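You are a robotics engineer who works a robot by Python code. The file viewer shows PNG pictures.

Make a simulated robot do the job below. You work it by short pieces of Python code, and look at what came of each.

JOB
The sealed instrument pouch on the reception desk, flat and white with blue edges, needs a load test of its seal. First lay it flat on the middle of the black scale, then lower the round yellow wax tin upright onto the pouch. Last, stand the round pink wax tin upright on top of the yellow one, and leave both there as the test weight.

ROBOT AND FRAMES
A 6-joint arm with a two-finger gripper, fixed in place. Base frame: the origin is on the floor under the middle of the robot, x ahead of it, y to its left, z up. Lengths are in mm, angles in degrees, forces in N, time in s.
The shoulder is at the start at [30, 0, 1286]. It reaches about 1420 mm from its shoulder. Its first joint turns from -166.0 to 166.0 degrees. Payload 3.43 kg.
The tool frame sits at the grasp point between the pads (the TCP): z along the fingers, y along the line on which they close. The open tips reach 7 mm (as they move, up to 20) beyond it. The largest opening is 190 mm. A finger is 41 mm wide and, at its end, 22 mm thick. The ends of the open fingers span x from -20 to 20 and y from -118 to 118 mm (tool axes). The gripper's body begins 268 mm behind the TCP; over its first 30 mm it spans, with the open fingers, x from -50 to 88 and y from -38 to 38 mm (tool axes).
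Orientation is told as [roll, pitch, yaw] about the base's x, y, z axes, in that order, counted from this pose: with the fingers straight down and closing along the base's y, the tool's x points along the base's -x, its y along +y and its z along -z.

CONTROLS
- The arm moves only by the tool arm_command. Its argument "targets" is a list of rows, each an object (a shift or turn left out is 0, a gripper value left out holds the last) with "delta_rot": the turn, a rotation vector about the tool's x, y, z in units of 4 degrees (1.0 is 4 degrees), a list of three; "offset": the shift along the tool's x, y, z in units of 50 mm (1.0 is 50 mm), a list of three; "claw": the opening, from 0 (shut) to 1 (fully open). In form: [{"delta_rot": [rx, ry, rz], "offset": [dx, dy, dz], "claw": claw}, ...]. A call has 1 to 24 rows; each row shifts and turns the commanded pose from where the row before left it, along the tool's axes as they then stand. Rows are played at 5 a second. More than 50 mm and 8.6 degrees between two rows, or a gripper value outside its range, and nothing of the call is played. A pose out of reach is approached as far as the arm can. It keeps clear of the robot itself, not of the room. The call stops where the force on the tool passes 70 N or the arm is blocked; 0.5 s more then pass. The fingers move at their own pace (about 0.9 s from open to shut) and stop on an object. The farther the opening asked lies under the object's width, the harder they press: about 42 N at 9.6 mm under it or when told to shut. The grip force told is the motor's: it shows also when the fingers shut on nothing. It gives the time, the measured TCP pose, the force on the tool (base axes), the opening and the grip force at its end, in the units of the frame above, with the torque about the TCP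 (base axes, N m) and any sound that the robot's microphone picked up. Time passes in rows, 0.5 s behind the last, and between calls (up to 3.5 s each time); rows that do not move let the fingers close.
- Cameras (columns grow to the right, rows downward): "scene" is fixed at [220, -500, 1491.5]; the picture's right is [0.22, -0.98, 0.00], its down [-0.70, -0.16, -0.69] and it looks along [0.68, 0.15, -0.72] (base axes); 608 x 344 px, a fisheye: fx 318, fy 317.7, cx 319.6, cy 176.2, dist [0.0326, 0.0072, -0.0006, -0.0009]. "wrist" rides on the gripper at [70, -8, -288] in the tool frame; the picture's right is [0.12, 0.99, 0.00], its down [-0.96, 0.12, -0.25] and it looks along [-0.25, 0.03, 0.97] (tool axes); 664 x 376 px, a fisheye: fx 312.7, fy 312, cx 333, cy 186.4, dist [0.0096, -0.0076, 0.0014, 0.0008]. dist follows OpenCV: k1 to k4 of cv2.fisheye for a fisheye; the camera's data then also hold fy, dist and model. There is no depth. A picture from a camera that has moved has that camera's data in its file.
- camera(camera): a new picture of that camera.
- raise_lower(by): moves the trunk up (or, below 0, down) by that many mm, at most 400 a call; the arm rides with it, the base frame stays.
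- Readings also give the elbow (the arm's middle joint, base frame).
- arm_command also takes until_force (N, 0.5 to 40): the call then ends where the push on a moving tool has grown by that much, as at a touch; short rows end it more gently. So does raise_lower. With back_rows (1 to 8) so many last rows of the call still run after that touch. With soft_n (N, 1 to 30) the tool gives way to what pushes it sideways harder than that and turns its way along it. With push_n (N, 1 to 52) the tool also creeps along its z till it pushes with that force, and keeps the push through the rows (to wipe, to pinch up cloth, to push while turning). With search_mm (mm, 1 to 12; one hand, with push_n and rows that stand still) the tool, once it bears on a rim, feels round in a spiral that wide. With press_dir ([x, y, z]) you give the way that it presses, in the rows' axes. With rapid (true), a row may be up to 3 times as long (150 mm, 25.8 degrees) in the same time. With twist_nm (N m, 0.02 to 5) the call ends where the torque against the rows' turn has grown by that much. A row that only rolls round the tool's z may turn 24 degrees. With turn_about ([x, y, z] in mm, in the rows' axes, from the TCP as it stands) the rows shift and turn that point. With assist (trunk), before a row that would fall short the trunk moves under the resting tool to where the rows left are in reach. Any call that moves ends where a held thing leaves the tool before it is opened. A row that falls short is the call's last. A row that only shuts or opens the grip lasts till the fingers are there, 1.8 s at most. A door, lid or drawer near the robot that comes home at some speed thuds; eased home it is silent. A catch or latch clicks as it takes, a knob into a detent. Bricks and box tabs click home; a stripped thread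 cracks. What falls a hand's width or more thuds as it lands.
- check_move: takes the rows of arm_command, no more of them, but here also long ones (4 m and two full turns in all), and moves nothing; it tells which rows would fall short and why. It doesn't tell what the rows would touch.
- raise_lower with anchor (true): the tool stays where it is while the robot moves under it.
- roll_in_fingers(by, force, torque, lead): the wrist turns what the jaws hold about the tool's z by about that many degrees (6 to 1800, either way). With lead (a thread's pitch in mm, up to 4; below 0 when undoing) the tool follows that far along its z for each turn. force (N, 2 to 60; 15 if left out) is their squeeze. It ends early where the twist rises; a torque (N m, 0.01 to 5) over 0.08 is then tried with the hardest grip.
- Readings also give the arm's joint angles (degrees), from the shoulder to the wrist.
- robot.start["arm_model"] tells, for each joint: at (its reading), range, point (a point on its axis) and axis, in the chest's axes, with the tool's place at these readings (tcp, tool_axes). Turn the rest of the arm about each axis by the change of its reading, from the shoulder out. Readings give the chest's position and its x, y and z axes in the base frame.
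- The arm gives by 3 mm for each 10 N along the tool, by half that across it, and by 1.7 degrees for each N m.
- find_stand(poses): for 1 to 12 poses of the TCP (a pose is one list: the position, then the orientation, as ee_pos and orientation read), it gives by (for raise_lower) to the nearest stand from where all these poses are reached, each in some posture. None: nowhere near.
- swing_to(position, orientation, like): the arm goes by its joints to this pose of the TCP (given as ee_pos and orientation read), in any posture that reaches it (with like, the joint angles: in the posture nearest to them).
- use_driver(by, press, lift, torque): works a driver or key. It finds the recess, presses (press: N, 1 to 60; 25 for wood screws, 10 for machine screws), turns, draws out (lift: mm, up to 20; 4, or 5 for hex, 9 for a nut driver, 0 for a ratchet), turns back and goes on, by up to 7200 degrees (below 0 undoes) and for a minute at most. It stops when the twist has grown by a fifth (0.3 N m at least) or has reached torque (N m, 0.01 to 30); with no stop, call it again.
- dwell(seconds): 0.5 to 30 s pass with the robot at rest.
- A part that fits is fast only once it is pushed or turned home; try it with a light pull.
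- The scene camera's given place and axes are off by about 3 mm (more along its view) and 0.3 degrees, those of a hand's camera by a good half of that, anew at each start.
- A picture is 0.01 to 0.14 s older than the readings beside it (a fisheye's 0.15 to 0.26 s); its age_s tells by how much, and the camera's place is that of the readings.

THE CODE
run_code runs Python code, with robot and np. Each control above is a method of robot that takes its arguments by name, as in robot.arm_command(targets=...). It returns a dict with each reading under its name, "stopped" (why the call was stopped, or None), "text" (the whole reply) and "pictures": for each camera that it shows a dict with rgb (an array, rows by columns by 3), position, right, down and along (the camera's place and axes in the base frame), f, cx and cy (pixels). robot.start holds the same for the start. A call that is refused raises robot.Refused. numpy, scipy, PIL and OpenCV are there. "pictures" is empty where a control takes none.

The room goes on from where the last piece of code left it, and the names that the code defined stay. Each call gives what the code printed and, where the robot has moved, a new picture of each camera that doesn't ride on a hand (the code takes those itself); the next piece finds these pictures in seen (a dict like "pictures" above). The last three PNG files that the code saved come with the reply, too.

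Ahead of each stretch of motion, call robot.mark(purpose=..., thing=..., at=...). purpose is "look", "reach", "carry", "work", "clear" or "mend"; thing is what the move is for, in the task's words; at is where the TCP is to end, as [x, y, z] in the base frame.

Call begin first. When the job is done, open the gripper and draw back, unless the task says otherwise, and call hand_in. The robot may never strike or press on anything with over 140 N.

Request:
begin()

```text
The code runs in /workdir/runs/start0.
clock: 0.0
ee_pos: [376.1, 602.1, 1155.8]
orientation: [0.0, 0.0, 0.0]
ft_force: [0.1, -0.5, 1.1]
ft_torque: [-0.04, -0.02, 0.0]
opening: 189.9
finger_force: 0.1
joint angles: [-60.1, 28.1, 0.0, 94.5, 0.0, 57.4, 60.1]
elbow: [181.3, 268.1, 1768.0]
trunk travel left (down, up): [-263.0, 177.0]
chest position: [0.5, -0.5, 1284.3]
chest axes: [[1.0, -0.0001, -0.0005], [0.0001, 1.0, -0.0001], [0.0005, 0.0001, 1.0]]
at 0 s; pictures: scene
```

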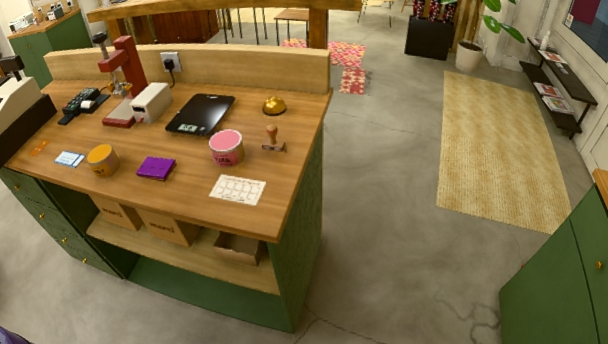

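```python
import cv2, numpy as np
from PIL import Image
print({k:v for k,v in robot.start.items() if k not in('pictures','text')})
s=robot.camera(camera='scene'); w=robot.camera(camera='wrist')
print(s['text']); print(w['text'])
S0=s['pictures']['scene']; W0=w['pictures']['wrist']
print({k:v for k,v in S0.items() if k!='rgb'}); print({k:v for k,v in W0.items() if k!='rgb'})
def save(p,name,box=None,k=2):
    im=p['rgb']
    if box: im=im[box[1]:box[3],box[0]:box[2]]
    Image.fromarray(cv2.resize(np.ascontiguousarray(im).astype(np.uint8),None,fx=k,fy=k,interpolation=cv2.INTER_CUBIC)).save(name)
save(S0,'s.png',(0,40,340,260),4); save(W0,'w.png',None,2)
```

```text
{'stopped': None, 'clock': 0.0, 'ee_pos': [376.1, 602.1, 1155.8], 'orientation': [0.0, 0.0, 0.0], 'ft_force': [0.1, -0.5, 1.1], 'ft_torque': [-0.04, -0.02, 0.0], 'opening': 189.9, 'finger_force': 0.1, 'joint angles': [-60.1, 28.1, 0.0, 94.5, 0.0, 57.4, 60.1], 'elbow': [181.3, 268.1, 1768.0], 'trunk travel left (down, up)': [-263.0, 177.0], 'chest position': [0.5, -0.5, 1284.3], 'chest axes': [[1.0, -0.0001, -0.0005], [0.0001, 1.0, -0.0001], [0.0005, 0.0001, 1.0]], 'arm_model': {'at': [-60.11, 28.12, 0.0, 94.46, 0.0, 57.42, 60.11], 'range': [[-164.0, 164.0], [-84.0, 118.0], [0.0, 0.0], [2.0, 147.0], [-164.0, 164.0], [-115.0, 115.0], [-172.0, 172.0]], 'point': [[29.5, -0.1, -176.5], [29.4, -0.2, 1.5], [69.5, 69.7, 152.4], [182.8, 267.1, 483.1], [252.7, 388.7, 447.0], [375.6, 602.3, 289.6], [375.6, 602.3, 219.6]], 'axis': [[0.0005, 0.0001, -1.0], [-0.867, 0.4984, -0.0003], [0.0, 0.0, 0.0], [-0.867, 0.4984, -0.0003], [0.4202, 0.7306, -0.5382], [-0.867, 0.4983, -0.0004], [0.0005, 0.0001, -1.0]], 'slides': [False, False, False, False, False, False, False], 'tcp': [375.8, 602.3, -125.4], 'tool_axes': [[-1.0, -0.0001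, -0.0005], [-0.0001, 1.0, 0.0001], [0.0005, 0.0001, -1.0]]}}
taken
taken
{'position': array([ 220. , -500. , 1491.5]), 'right': array([ 0.2217, -0.9751,  0.    ]), 'down': array([-0.7024, -0.1597, -0.6936]), 'along': array([ 0.6764,  0.1538, -0.7203]), 'f': 318.0, 'cx': 319.6, 'cy': 176.2, 'fy': 317.7, 'dist': array([ 0.0326,  0.0072, -0.0006, -0.0009]), 'model': 'fisheye', 'age_s': 0.217}
{'position': array([ 307.2,  594. , 1444.7]), 'right': array([-1.183e-01,  9.930e-01, -1.000e-04]), 'down': array([0.9616, 0.1146, 0.2493]), 'along': array([ 0.2475,  0.0294, -0.9684]), 'f': 312.7, 'cx': 333.0, 'cy': 186.4, 'fy': 312.0, 'dist': array([ 0.0096, -0.0076,  0.0014,  0.0008]), 'model': 'fisheye', 'age_s': 0.211}
at 0 s; pictures: s.png, w.png
```

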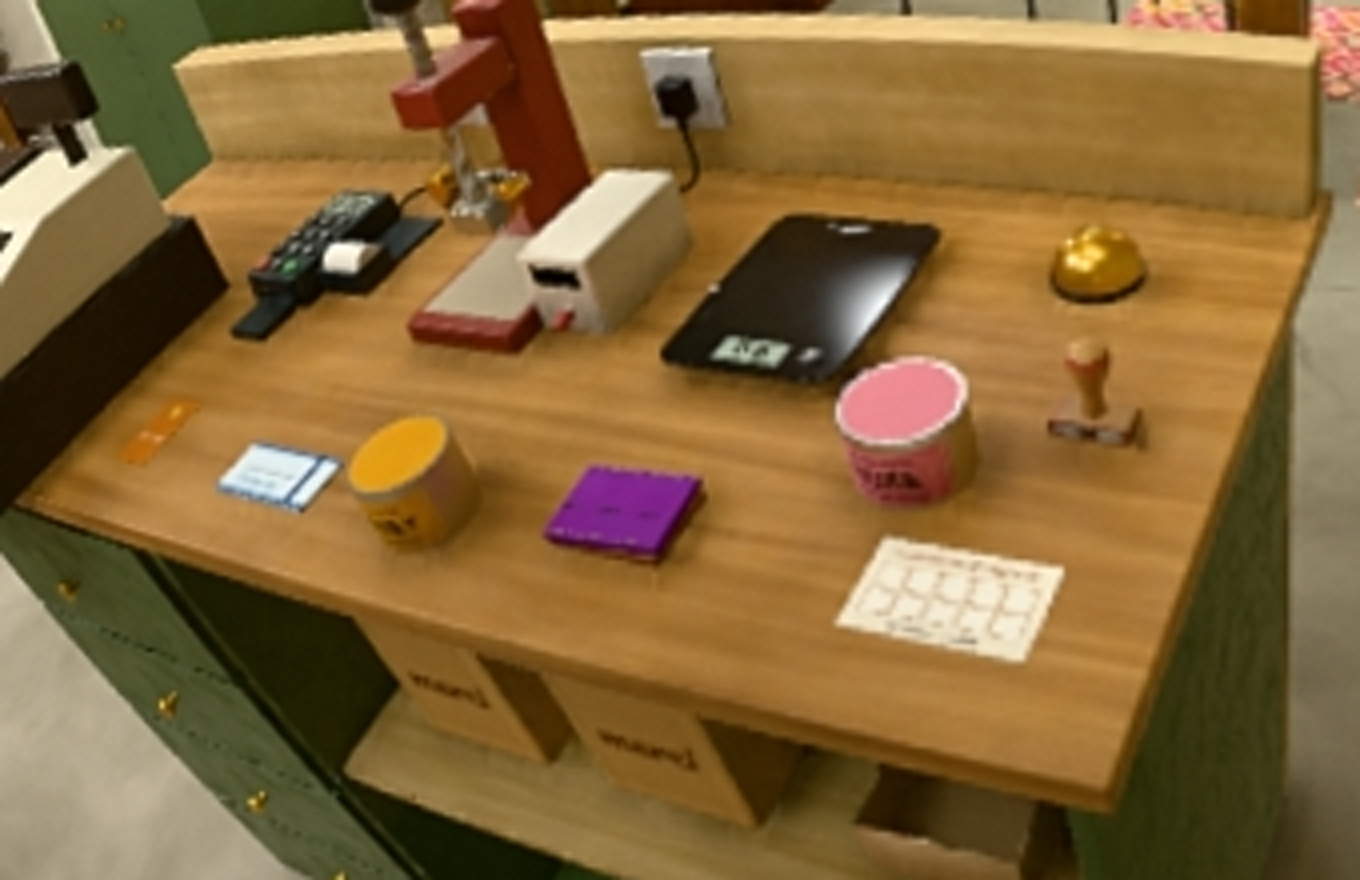

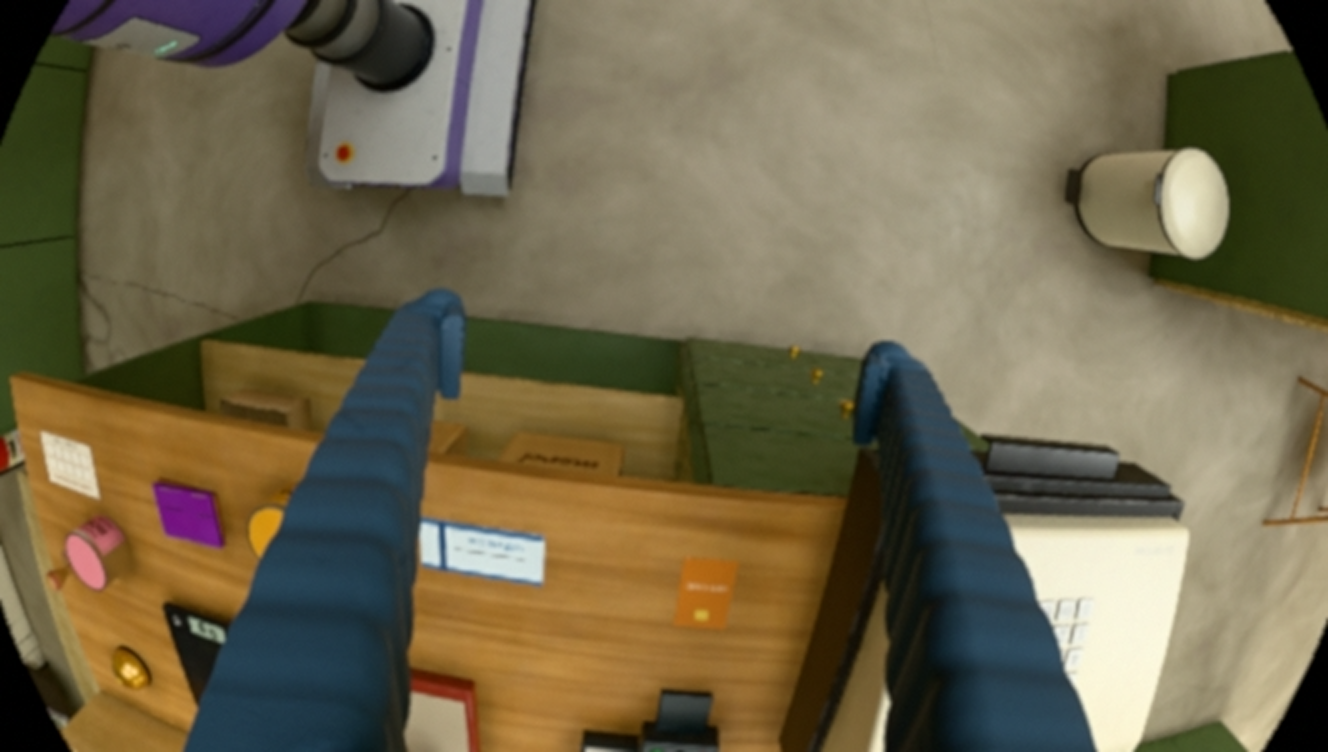

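```python
def ray(p,u,v):
    K=np.array([[p['f'],0,p['cx']],[0,p['fy'],p['cy']],[0,0,1.]])
    x=(u-p['cx'])/p['f']; y=(v-p['cy'])/p['fy']; td=np.hypot(x,y); t=td; d=p['dist']
    for i in range(30):
        t=td/(1+d[0]*t**2+d[1]*t**4+d[2]*t**6+d[3]*t**8)
    s=np.sin(t)/max(td,1e-9)
    r=np.array(p['right'])*x*s+np.array(p['down'])*y*s+np.array(p['along'])*np.cos(t)
    return np.array(p['position'],float), r/np.linalg.norm(r)
def proj(p,X):
    X=np.atleast_2d(np.array(X,float))-p['position']
    x=X@p['right'];y=X@p['down'];z=X@p['along']; r=np.hypot(x,y); t=np.arctan2(r,z); d=p['dist']
    td=t*(1+d[0]*t**2+d[1]*t**4+d[2]*t**6+d[3]*t**8)
    return np.stack([p['cx']+p['f']*td*x/r,p['cy']+p['fy']*td*y/r],1)
def onz(p,u,v,z):
    o,r=ray(p,u,v); return o+r*(z-o[2])/r[2]
def tri(*obs):
    A=np.zeros((3,3));b=np.zeros(3);L=[]
    for p,u,v in obs:
        o,r=ray(p,u,v);M=np.eye(3)-np.outer(r,r);A+=M;b+=M@o;L.append((o,M))
    X=np.linalg.solve(A,b)
    return X.round(1),[round(float(np.linalg.norm(M@(X-o))),1) for o,M in L]
def c(u,v,k,x0=0,y0=0): return ((u+.5)/k-.5+x0,(v+.5)/k-.5+y0)
ss=lambda u,v:(S0,)+c(u,v,4,0,40)
ww=lambda u,v:(W0,)+c(u,v,2)
for n,a,b in [('pouch nl',(218,487),(545,537)),('pouch fl',(250,443),(543,585)),('desk corner',(1113,795),(13,377)),('card nr',(1025,660),(41,432)),('card nl',(836,624),(89,446)),('card fl',(885,537),(100,498)),('card fr',(1063,568),(50,481)),('pink top',(903,400),(86,561)),('orange nl',(118,458),(736,563)),('orange fr',(198,405),(675,625)),('purple nl',(545,535),(213,493)),('scale nr',(825,380),(165,603))]:
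    print(n,tri(ss(*a),ww(*b)))
save(S0,'s.png',(40,130,140,190),12); save(W0,'w.png',(190,240,300,310),10)
```

```text
pouch nl (array([624.1, 511.8, 916.3]), [3.8, 3.8])
pouch fl (array([675.1, 512.9, 922.9]), [2.1, 2.1])
desk corner (array([ 562.7, -329. ,  909.1]), [1.1, 1.1])
card nr (array([ 632.9, -253.2,  917.9]), [2.2, 2.2])
card nl (array([ 631.1, -127.3,  917.5]), [2.4, 2.4])
card fl (array([ 706.9, -126.3,  917.5]), [2.6, 2.6])
card fr (array([ 706.6, -251.7,  920.4]), [1.4, 1.4])
pink top (array([ 774.2, -121.6,  976.7]), [2.9, 2.9])
orange nl (array([629.7, 701.1, 914.9]), [2.6, 2.6])
orange fr (array([710.8, 650.6, 917.5]), [2.2, 2.2])
purple nl (array([643.2, 116.9, 926.7]), [4.0, 4.0])
scale nr (array([834.2, -17.6, 931.9]), [1.9, 1.9])
at 0 s; pictures: s.png, w.png
```

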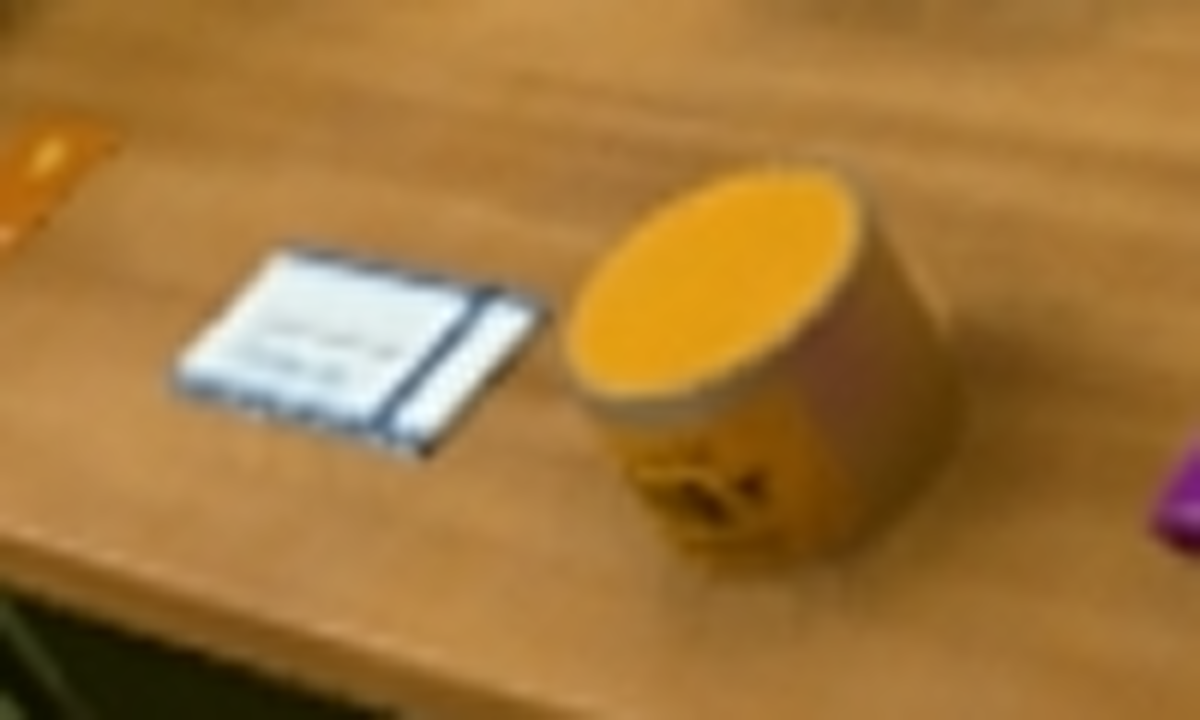

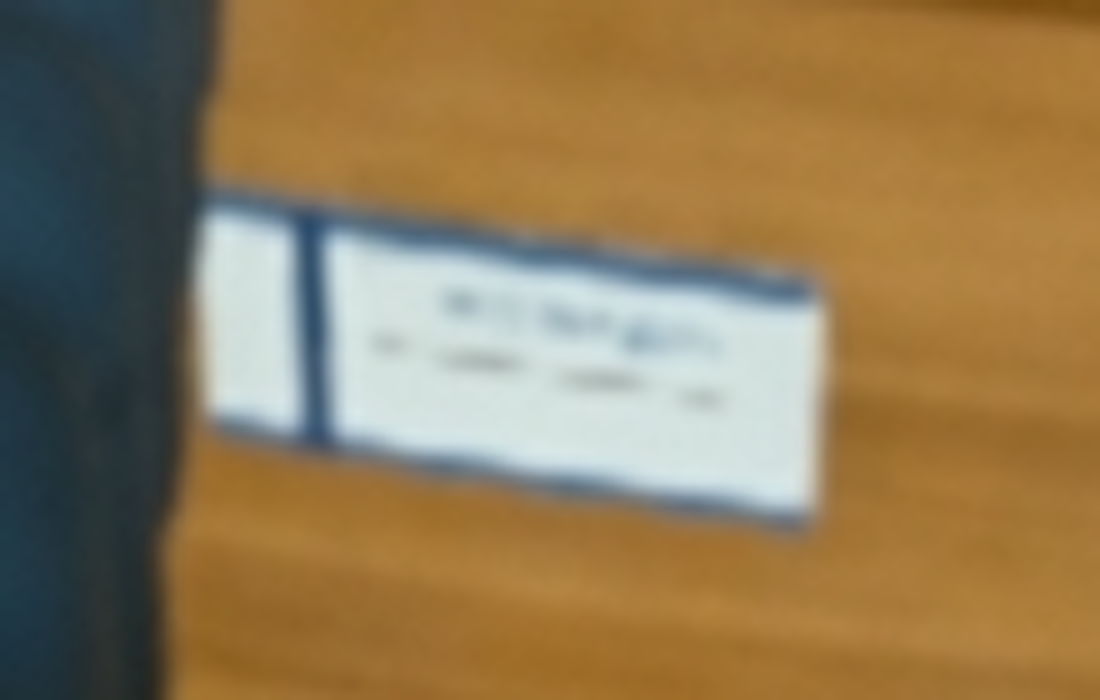

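```python
for u,v in [(200,185),(825,277),(815,530),(208,436)]: print('pouch W',onz(W0,*c(u,v,10,190,240),920).round(1))
for u,v in [(425,458),(168,380),(283,245),(553,305)]: print('pouch S',onz(S0,*c(u,v,12,40,130),920).round(1))
def ortho(p,z,xr,yr,k=2):
    # up=+x, left=+y
    xs=np.arange(xr[1],xr[0],-1/k); ys=np.arange(yr[1],yr[0],-1/k)
    X,Y=np.meshgrid(xs,ys,indexing='ij')
    uv=proj(p,np.stack([X.ravel(),Y.ravel(),np.full(X.size,z)],1)).reshape(X.shape+(2,)).astype(np.float32)
    return cv2.remap(np.ascontiguousarray(p['rgb']).astype(np.uint8),uv[...,0],uv[...,1],cv2.INTER_CUBIC)
def grid(im,xr,yr,k,step=50):
    im=im.copy()
    for x in range(int(np.ceil(xr[0]/step))*step,xr[1],step):
        v=int((xr[1]-x)*k); cv2.line(im,(0,v),(im.shape[1],v),(0,255,255),1); cv2.putText(im,str(x),(2,v-2),0,0.4,(255,255,255),1)
    for y in range(int(np.ceil(yr[0]/step))*step,yr[1],step):
        u=int((yr[1]-y)*k); cv2.line(im,(u,0),(u,im.shape[0]),(0,255,255),1); cv2.putText(im,str(y),(u+2,12),0,0.4,(255,255,255),1)
    return im
xr=(540,1200);yr=(-350,800)
Image.fromarray(grid(ortho(S0,917,xr,yr,1.2),xr,yr,1.2,100)).save('o1.png')
Image.fromarray(grid(ortho(W0,917,xr,yr,1.2),xr,yr,1.2,100)).save('o2.png')
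save(S0,'s.png',(150,80,260,175),10)
for u,v in [(655,360),(830,385),(947,225),(785,212)]: print('scale',onz(*ss(u,v),932).round(1))
```

```text
pouch W [616.6 383.8 920. ]
pouch W [615.3 512.4 920. ]
pouch W [675.4 512.4 920. ]
pouch W [677.  382.5 920. ]
pouch S [622.3 380.2 920. ]
pouch S [626.3 512.4 920. ]
pouch S [682.8 517.  920. ]
pouch S [681.8 383.1 920. ]
scale [834.6 141.9 932. ]
scale [832.3 -23.4 932. ]
scale [1053.5  -19.6  932. ]
scale [1053.6  145.3  932. ]
at 0 s; pictures: o1.png, o2.png, s.png
```

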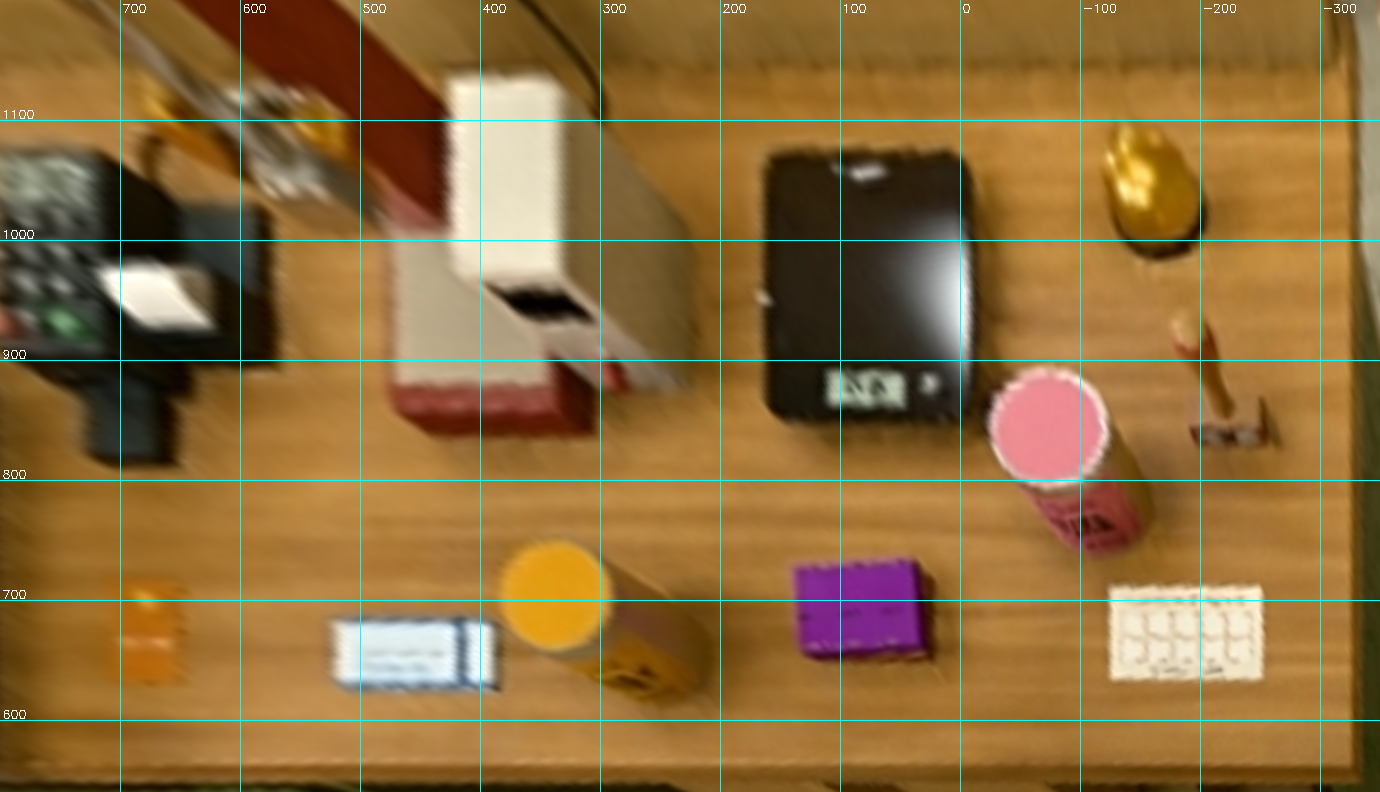

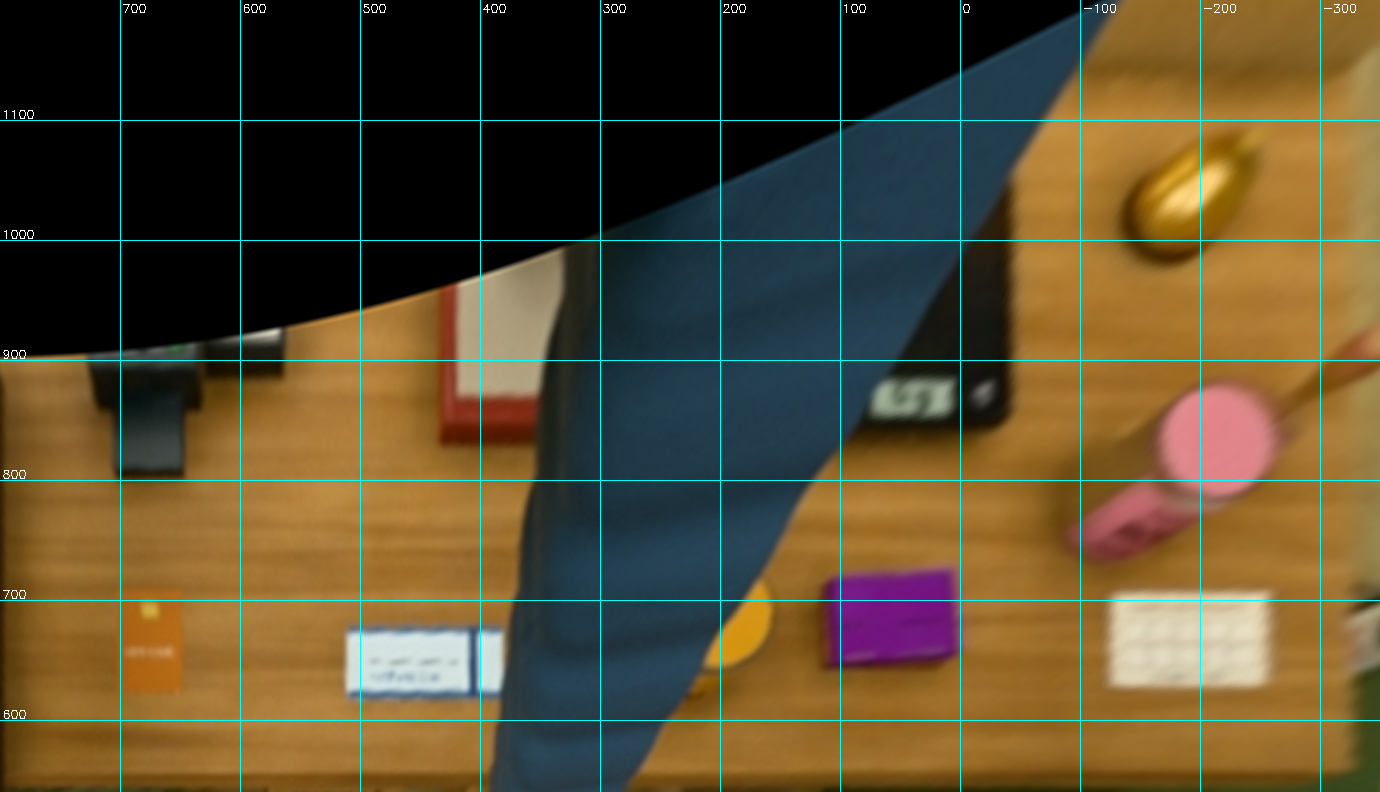

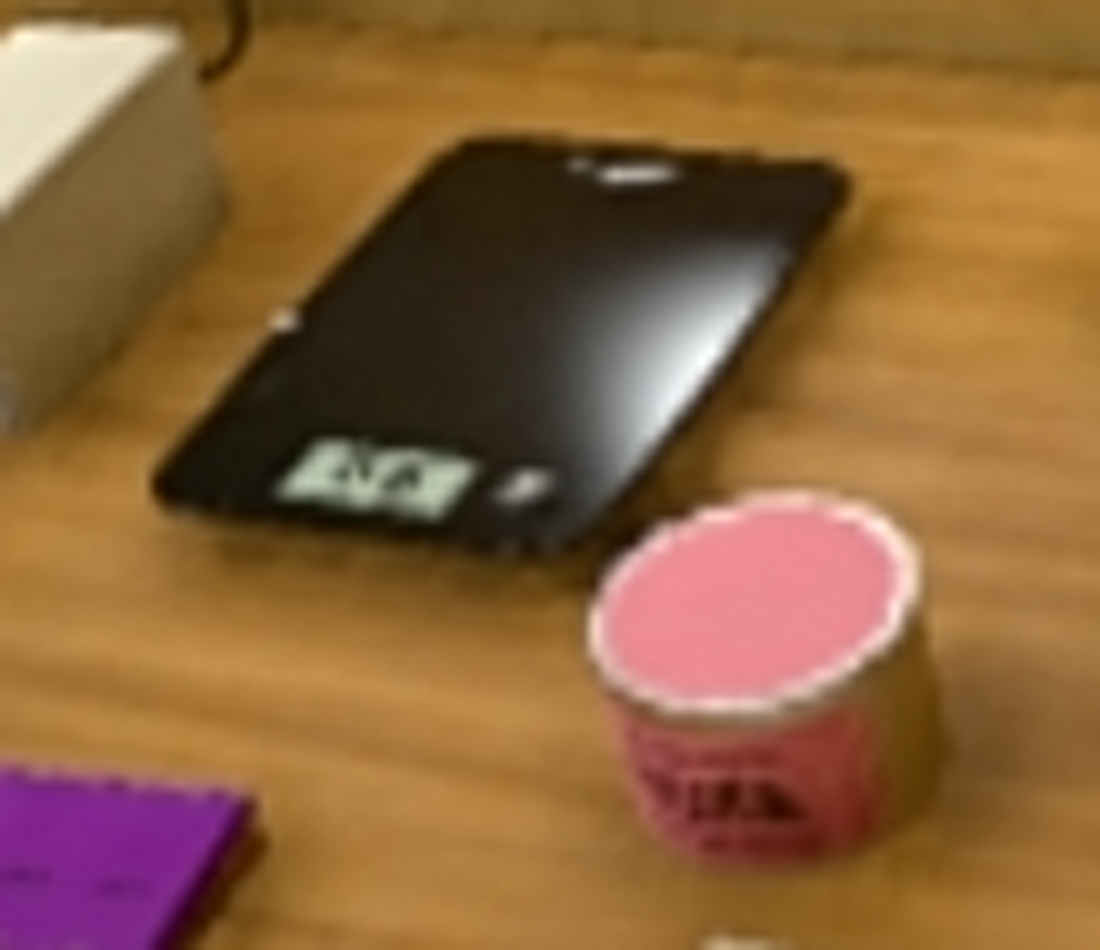

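```python
from scipy.spatial.transform import Rotation as Rot, Slerp
R0=np.diag([-1.,1,-1])
def Rof(o): return Rot.from_euler('xyz',o,degrees=True).as_matrix()@R0
last=robot.start
def show(r):
    print({k:r[k] for k in ['clock','ee_pos','orientation','ft_force','ft_torque','opening','finger_force','joint angles','stopped'] if k in r})
    for k in r:
        if 'sound' in k.lower() or 'mean' in k.lower(): print(k,r[k])
def rows_from(P,Rs,claws=None):
    rows=[]
    for i in range(1,len(P)):
        d=Rs[i-1].T@(P[i]-P[i-1]); rv=Rot.from_matrix(Rs[i-1].T@Rs[i]).as_rotvec(degrees=True)
        row={'offset':(d/50).tolist(),'delta_rot':(rv/4).tolist()}
        if claws is not None and claws[i] is not None: row['claw']=float(np.clip(claws[i]/190,0,1))
        rows.append(row)
    return rows
def curve(pts,rad=60):
    pts=[np.array(p,float) for p in pts]; out=[pts[0]]
    for i in range(1,len(pts)-1):
        a,b,c_=pts[i-1],pts[i],pts[i+1]
        la=np.linalg.norm(a-b);lc=np.linalg.norm(c_-b)
        ra=min(rad,la*(0.7 if i==1 else .5)); rc=min(rad,lc*(0.7 if i==len(pts)-2 else .5))
        p0=b+(a-b)/la*ra;p2=b+(c_-b)/lc*rc
        for t in np.linspace(0,1,20): out.append((1-t)**2*p0+2*t*(1-t)*b+t*t*p2)
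    out.append(pts[-1]); out=np.array(out)
    s=np.r_[0,np.cumsum(np.linalg.norm(np.diff(out,axis=0),axis=1))]
    return out,s
def plan(way,ori,n,opening=None,rad=60,open_span=(0,0.8),start=None,ramp=0.25):
    st=start or last
    C,s=curve([st['ee_pos']]+list(way),rad)
    t=(np.arange(n)+.5)/n; v=np.minimum(1,np.minimum(t,1-t)/ramp); f=np.r_[0,np.cumsum(v)]/v.sum(); f=np.clip(f,0,1)
    P=np.stack([np.interp(f*s[-1],s,C[:,k]) for k in range(3)],1)
    Rs=Slerp([0,1],Rot.from_matrix([Rof(st['orientation']),Rof(ori)]))(f).as_matrix()
    cl=None
    if opening is not None:
        g=np.clip((np.arange(n+1)/n-open_span[0])/(open_span[1]-open_span[0]),0,1)
        cl=[None if x==0 else st['opening']+(opening-st['opening'])*x for x in g]
    rows=rows_from(P,Rs,cl)
    print('max step',max(np.linalg.norm(r['offset'])*50 for r in rows).round(1),max(np.linalg.norm(r['delta_rot'])*4 for r in rows).round(1))
    return rows
def go(rows,**k):
    global last
    last=robot.arm_command(targets=rows,**k); show(last); return last
ORI=[0,0,-90]
rows=plan([[648,448,1010]],ORI,15,opening=90)
print(robot.check_move(targets=rows)['text'])
print(robot.find_stand(poses=[[648,448,935]+ORI,[943,61,950]+ORI,[943,61,1150]+ORI,[655,255,950]+ORI,[774,-121,950]+ORI])['text'])
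```

```text
max step 30.6 8.0
every row is in reach
by: 100.0
at 0 s; pictures: scene
```

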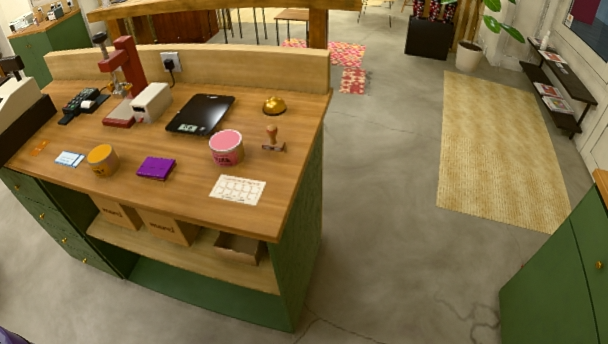

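```python
for p in [[648,448,935],[943,61,950],[943,61,1030],[943,61,1080],[943,61,1150],[655,255,950],[774,-121,950]]:
    rr=rows_from([np.array(last['ee_pos']),np.array(p,float)],[Rof(last['orientation']),Rof(ORI)])
    print(p,robot.find_stand(poses=[p+ORI])['text'],'|',robot.check_move(targets=rr)['text'])
```

```text
[648, 448, 935] by: 0.0 | every row is in reach
[943, 61, 950] by: 0.0 | every row is in reach
[943, 61, 1030] by: 100.0 | every row is in reach
[943, 61, 1080] by: 100.0 | every row is in reach
[943, 61, 1150] by: 100.0 | every row is in reach
[655, 255, 950] by: 0.0 | every row is in reach
[774, -121, 950] by: 0.0 | every row is in reach
at 0 s; pictures: scene
```

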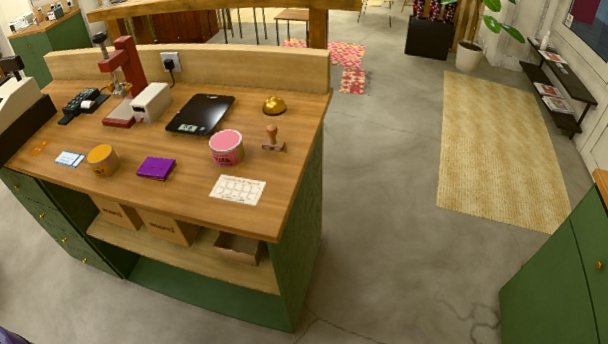

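```python
robot.mark(purpose='reach',thing='instrument pouch',at=[648,448,938])
rows=plan([[648,448,1000]],ORI,15,opening=90)
go(rows)
W1=robot.camera(camera='wrist')['pictures']['wrist']; S1=robot.camera(camera='scene')['pictures']['scene']
print(W1['position'],W1['age_s'])
save(W1,'w.png',None,2)
xr=(560,760);yr=(180,560)
Image.fromarray(grid(ortho(W1,920,xr,yr,3),xr,yr,3,50)).save('o1.png')
save(S1,'s.png',(0,60,200,210),6)
```

```text
max step 31.0 8.0
{'clock': 4.3, 'ee_pos': [649.8, 449.2, 1002.4], 'orientation': [0.1, -0.1, -90.0], 'ft_force': [-0.4, 0.0, 0.3], 'ft_torque': [0.01, -0.03, 0.0], 'opening': 89.7, 'finger_force': 0.1, 'joint angles': [-36.1, 42.2, 0.0, 90.4, -0.3, 47.3, 126.3], 'stopped': None}
[ 639.8  520.3 1289.6] 0.187
at 4 s; pictures: scene, w.png, o1.png, s.png
```

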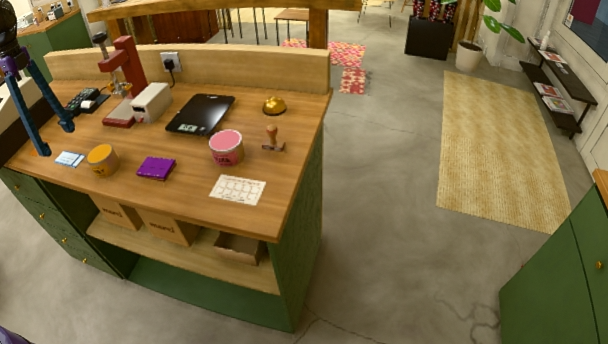

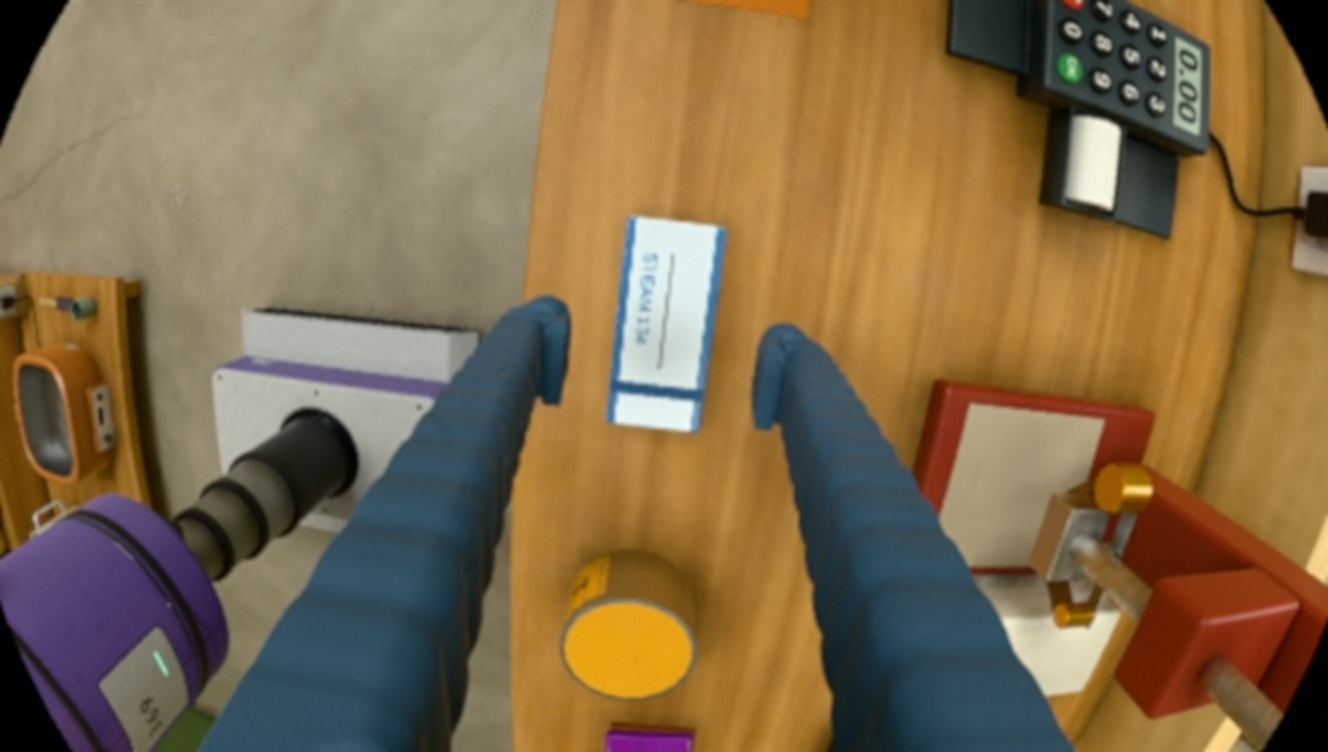

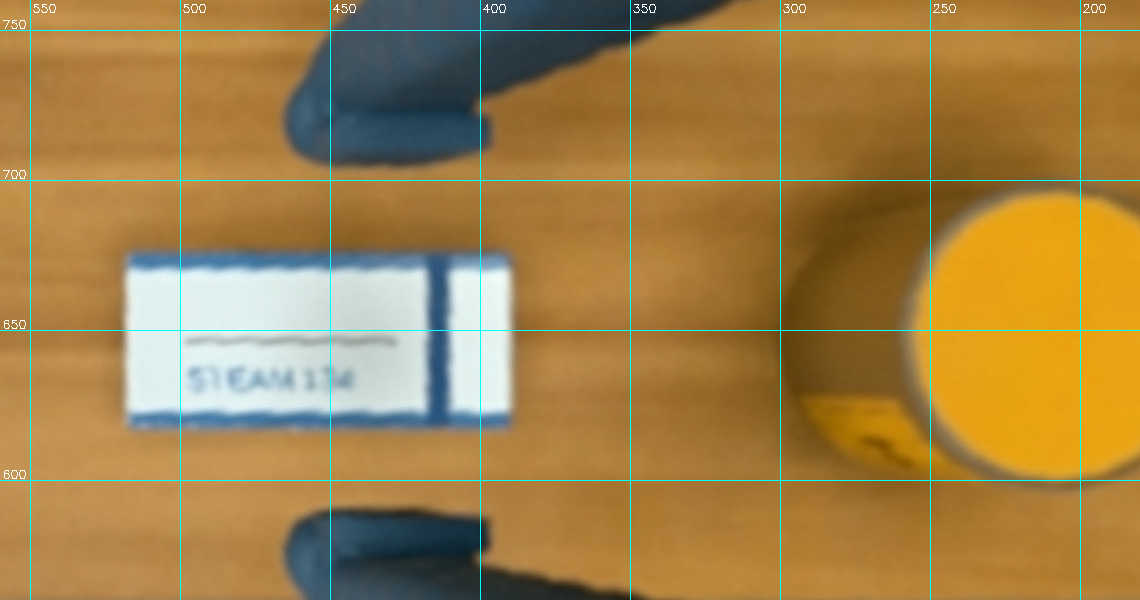

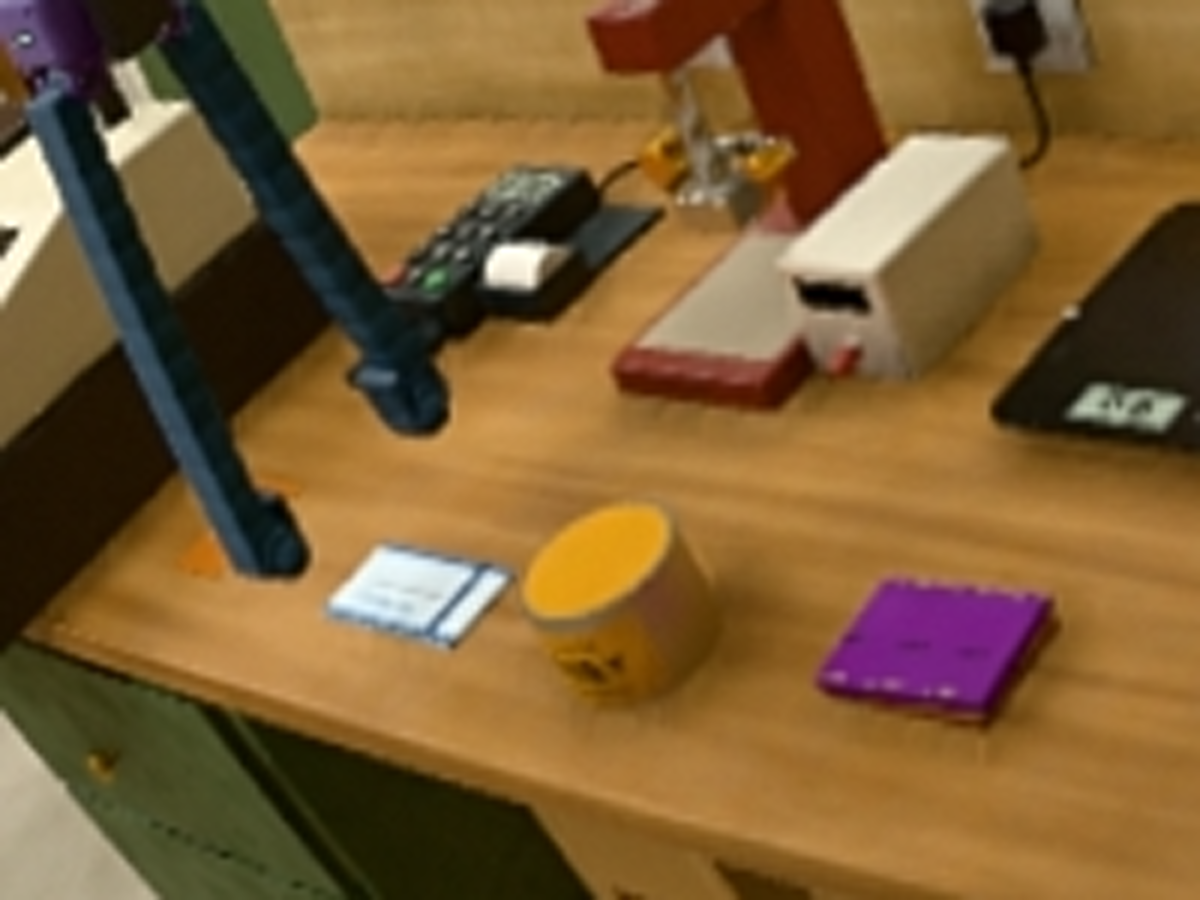

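```python
rows=[]
for i in range(6): rows.append({'offset':[0,0,9/50],'claw':(90-16*(i+1)/6)/190})
for i in range(15): rows.append({'offset':[0,0,1.4/50]})
r=go(rows,until_force=3); print(r['text'])
W2=robot.camera(camera='wrist')['pictures']['wrist']; S2=robot.camera(camera='scene')['pictures']['scene']
save(W2,'w.png',(230,90,430,280),5)
save(S2,'s.png',(20,110,140,190),10)
```

```text
{'clock': 10.1, 'ee_pos': [649.5, 448.5, 930.2], 'orientation': [0.2, -0.2, -90.0], 'ft_force': [0.3, 0.3, -0.3], 'ft_torque': [-0.02, -0.02, 0.01], 'opening': 73.6, 'finger_force': 0.0, 'joint angles': [-36.2, 46.9, 0.0, 92.2, -0.4, 40.8, 126.5], 'stopped': "stopped in row 21: the force on the tool changed by as much as was asked; the commanded pose now lies on the row's line, as far along as the tool got"}
clock: 10.1
ee_pos: [649.5, 448.5, 930.2]
orientation: [0.2, -0.2, -90.0]
ft_force: [0.3, 0.3, -0.3]
ft_torque: [-0.02, -0.02, 0.01]
opening: 73.6
finger_force: 0.0
joint angles: [-36.2, 46.9, 0.0, 92.2, -0.4, 40.8, 126.5]
elbow: [390.5, 262.3, 1641.1]
joints allow a turn about the tool's z of: [40.0, -290.0]
trunk travel left (down, up): [-263.0, 177.0]
chest position: [1.8, -0.2, 1284.4]
chest axes: [[1.0, 0.0, -0.0008], [0.0, 1.0, -0.0001], [0.0008, 0.0001, 1.0]]
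stopped in row 21: the force on the tool changed by as much as was asked; the commanded pose now lies on the row's line, as far along as the tool got
at 10 s; pictures: scene, w.png, s.png
```

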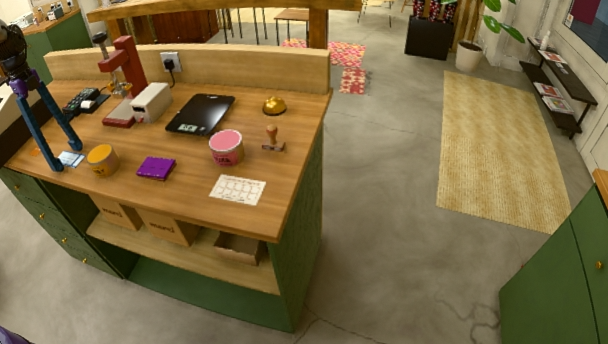

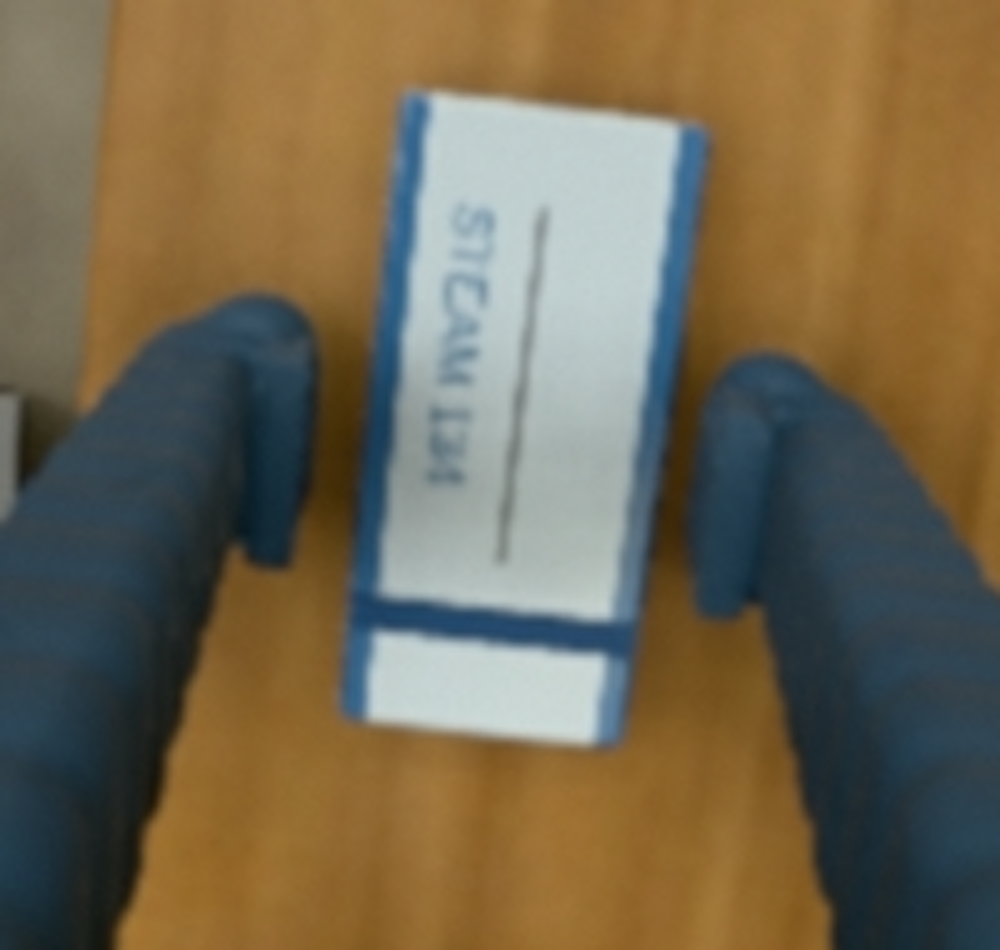

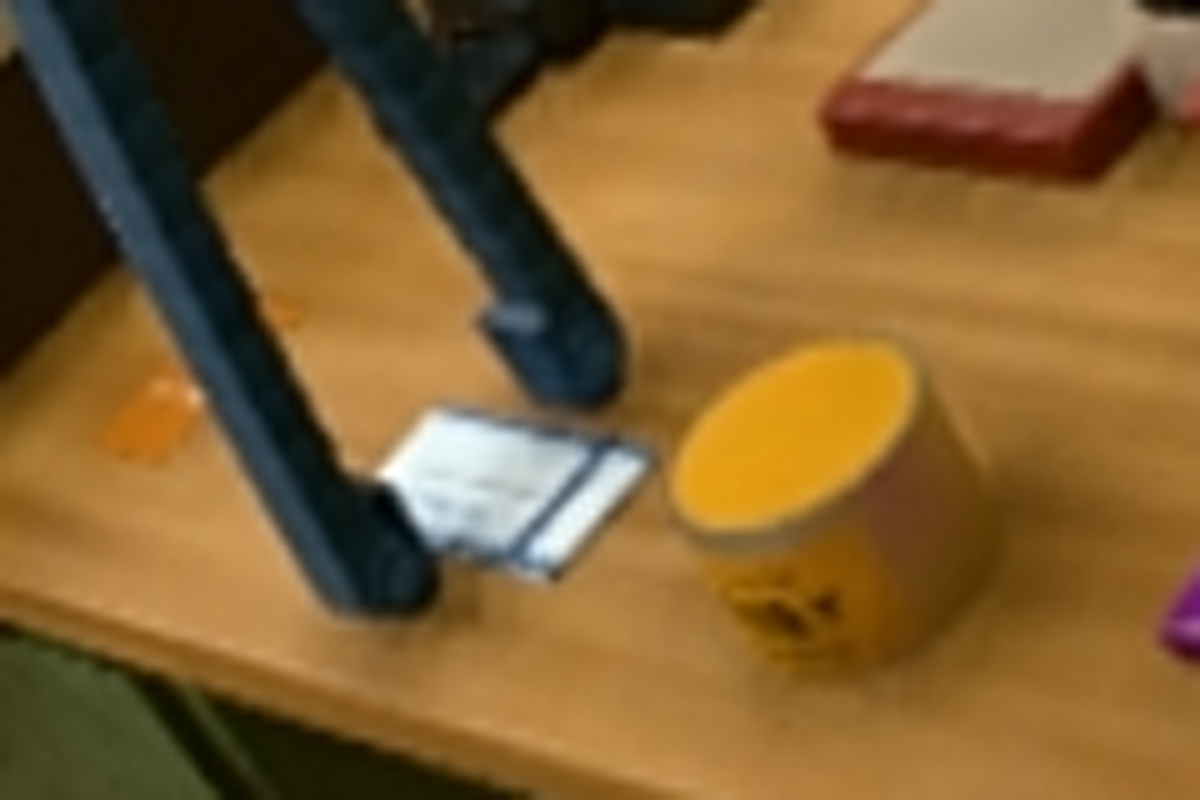

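```python
def pouch_fit(p,z,xr=(590,710),yr=(360,540),k=5):
    im=ortho(p,z,xr,yr,k).astype(float)
    sc=(im[...,2]+10)/(im[...,0]+10)
    sc=im[...,2]-0.35*im[...,0]
    m=(sc>55).astype(np.uint8)
    n,lab,st,ce=cv2.connectedComponentsWithStats(m); i=1+np.argmax(st[1:,4])
    cn=max(cv2.findContours((lab==i).astype(np.uint8),cv2.RETR_EXTERNAL,cv2.CHAIN_APPROX_NONE)[0],key=len)
    M=cv2.moments(cn); cu,cv_=M['m10']/M['m00'],M['m01']/M['m00']
    C=np.array([[M['mu20'],M['mu11']],[M['mu11'],M['mu02']]])/M['m00']; e,v=np.linalg.eigh(C)
    return np.round([xr[1]-cv_/k,yr[1]-cu/k,*(np.sqrt(12*e)/k),np.degrees(np.arctan(v[1,1]/v[0,1]))],2)
print(W2['position'])
for z in (905,910,915,920,925): print(z,pouch_fit(W0,z),pouch_fit(W1,z),pouch_fit(W2,z))
for i in range(3): print(robot.camera(camera='wrist').keys())
```

```text
[ 637.9  521.1 1216.6]
905 [ 6.5553e+02  4.4306e+02  6.2260e+01  1.3529e+02 -4.5000e-01] [6.4665e+02 4.5148e+02 6.2150e+01 1.3488e+02 7.0000e-02] [ 6.4697e+02  4.5150e+02  6.1090e+01  1.3534e+02 -1.4000e-01]
910 [ 6.5231e+02  4.4446e+02  6.1690e+01  1.3405e+02 -4.4000e-01] [6.4657e+02 4.5237e+02 6.1320e+01 1.3312e+02 1.0000e-01] [ 6.4682e+02  4.5263e+02  6.0110e+01  1.3316e+02 -1.4000e-01]
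915 [ 6.4907e+02  4.4586e+02  6.1110e+01  1.3277e+02 -4.3000e-01] [6.4647e+02 4.5327e+02 6.0530e+01 1.3137e+02 7.0000e-02] [ 6.4668e+02  4.5375e+02  5.9120e+01  1.3100e+02 -1.3000e-01]
920 [ 6.4584e+02  4.4727e+02  6.0530e+01  1.3151e+02 -4.4000e-01] [6.4639e+02 4.5416e+02 5.9700e+01 1.2962e+02 9.0000e-02] [ 6.4653e+02  4.5486e+02  5.8130e+01  1.2881e+02 -1.3000e-01]
925 [ 6.4262e+02  4.4866e+02  5.9950e+01  1.3026e+02 -4.5000e-01] [6.4630e+02 4.5506e+02 5.8900e+01 1.2786e+02 8.0000e-02] [ 6.4637e+02  4.5598e+02  5.7150e+01  1.2663e+02 -1.4000e-01]
dict_keys(['stopped', 'text', 'taken', 'pictures'])
dict_keys(['stopped', 'text', 'taken', 'pictures'])
dict_keys(['stopped', 'text', 'taken', 'pictures'])
at 10 s; pictures: none, as the robot has not moved
```

```python
rows=[{'offset':[0,0,0],'claw':o/190} for o in (66,59,52,52,52)]
r=go(rows); print(r['text'])
W3=robot.camera(camera='wrist')['pictures']['wrist']; S3=robot.camera(camera='scene')['pictures']['scene']
save(W3,'w.png',(230,90,430,280),5)
save(S3,'s.png',(20,110,140,190),10)
```

```text
{'clock': 11.6, 'ee_pos': [648.5, 448.3, 930.5], 'orientation': [-0.1, -0.1, -90.0], 'ft_force': [-0.7, -0.4, 6.5], 'ft_torque': [0.02, -0.04, 0.01], 'opening': 51.6, 'finger_force': 0.0, 'joint angles': [-36.0, 46.9, 0.0, 91.9, -0.1, 41.2, 126.0], 'stopped': None}
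mean force [-0.93, 0.28, 3.42]
clock: 11.6
ee_pos: [648.5, 448.3, 930.5]
orientation: [-0.1, -0.1, -90.0]
ft_force: [-0.7, -0.4, 6.5]
mean force: [-0.93, 0.28, 3.42]
ft_torque: [0.02, -0.04, 0.01]
opening: 51.6
finger_force: 0.0
joint angles: [-36.0, 46.9, 0.0, 91.9, -0.1, 41.2, 126.0]
elbow: [391.6, 262.0, 1641.0]
joints allow a turn about the tool's z of: [40.0, -290.0]
trunk travel left (down, up): [-263.0, 177.0]
chest position: [1.4, -0.4, 1284.4]
chest axes: [[1.0, 0.0, -0.0005], [0.0, 1.0, 0.0], [0.0005, 0.0, 1.0]]
at 12 s; pictures: scene, w.png, s.png
```

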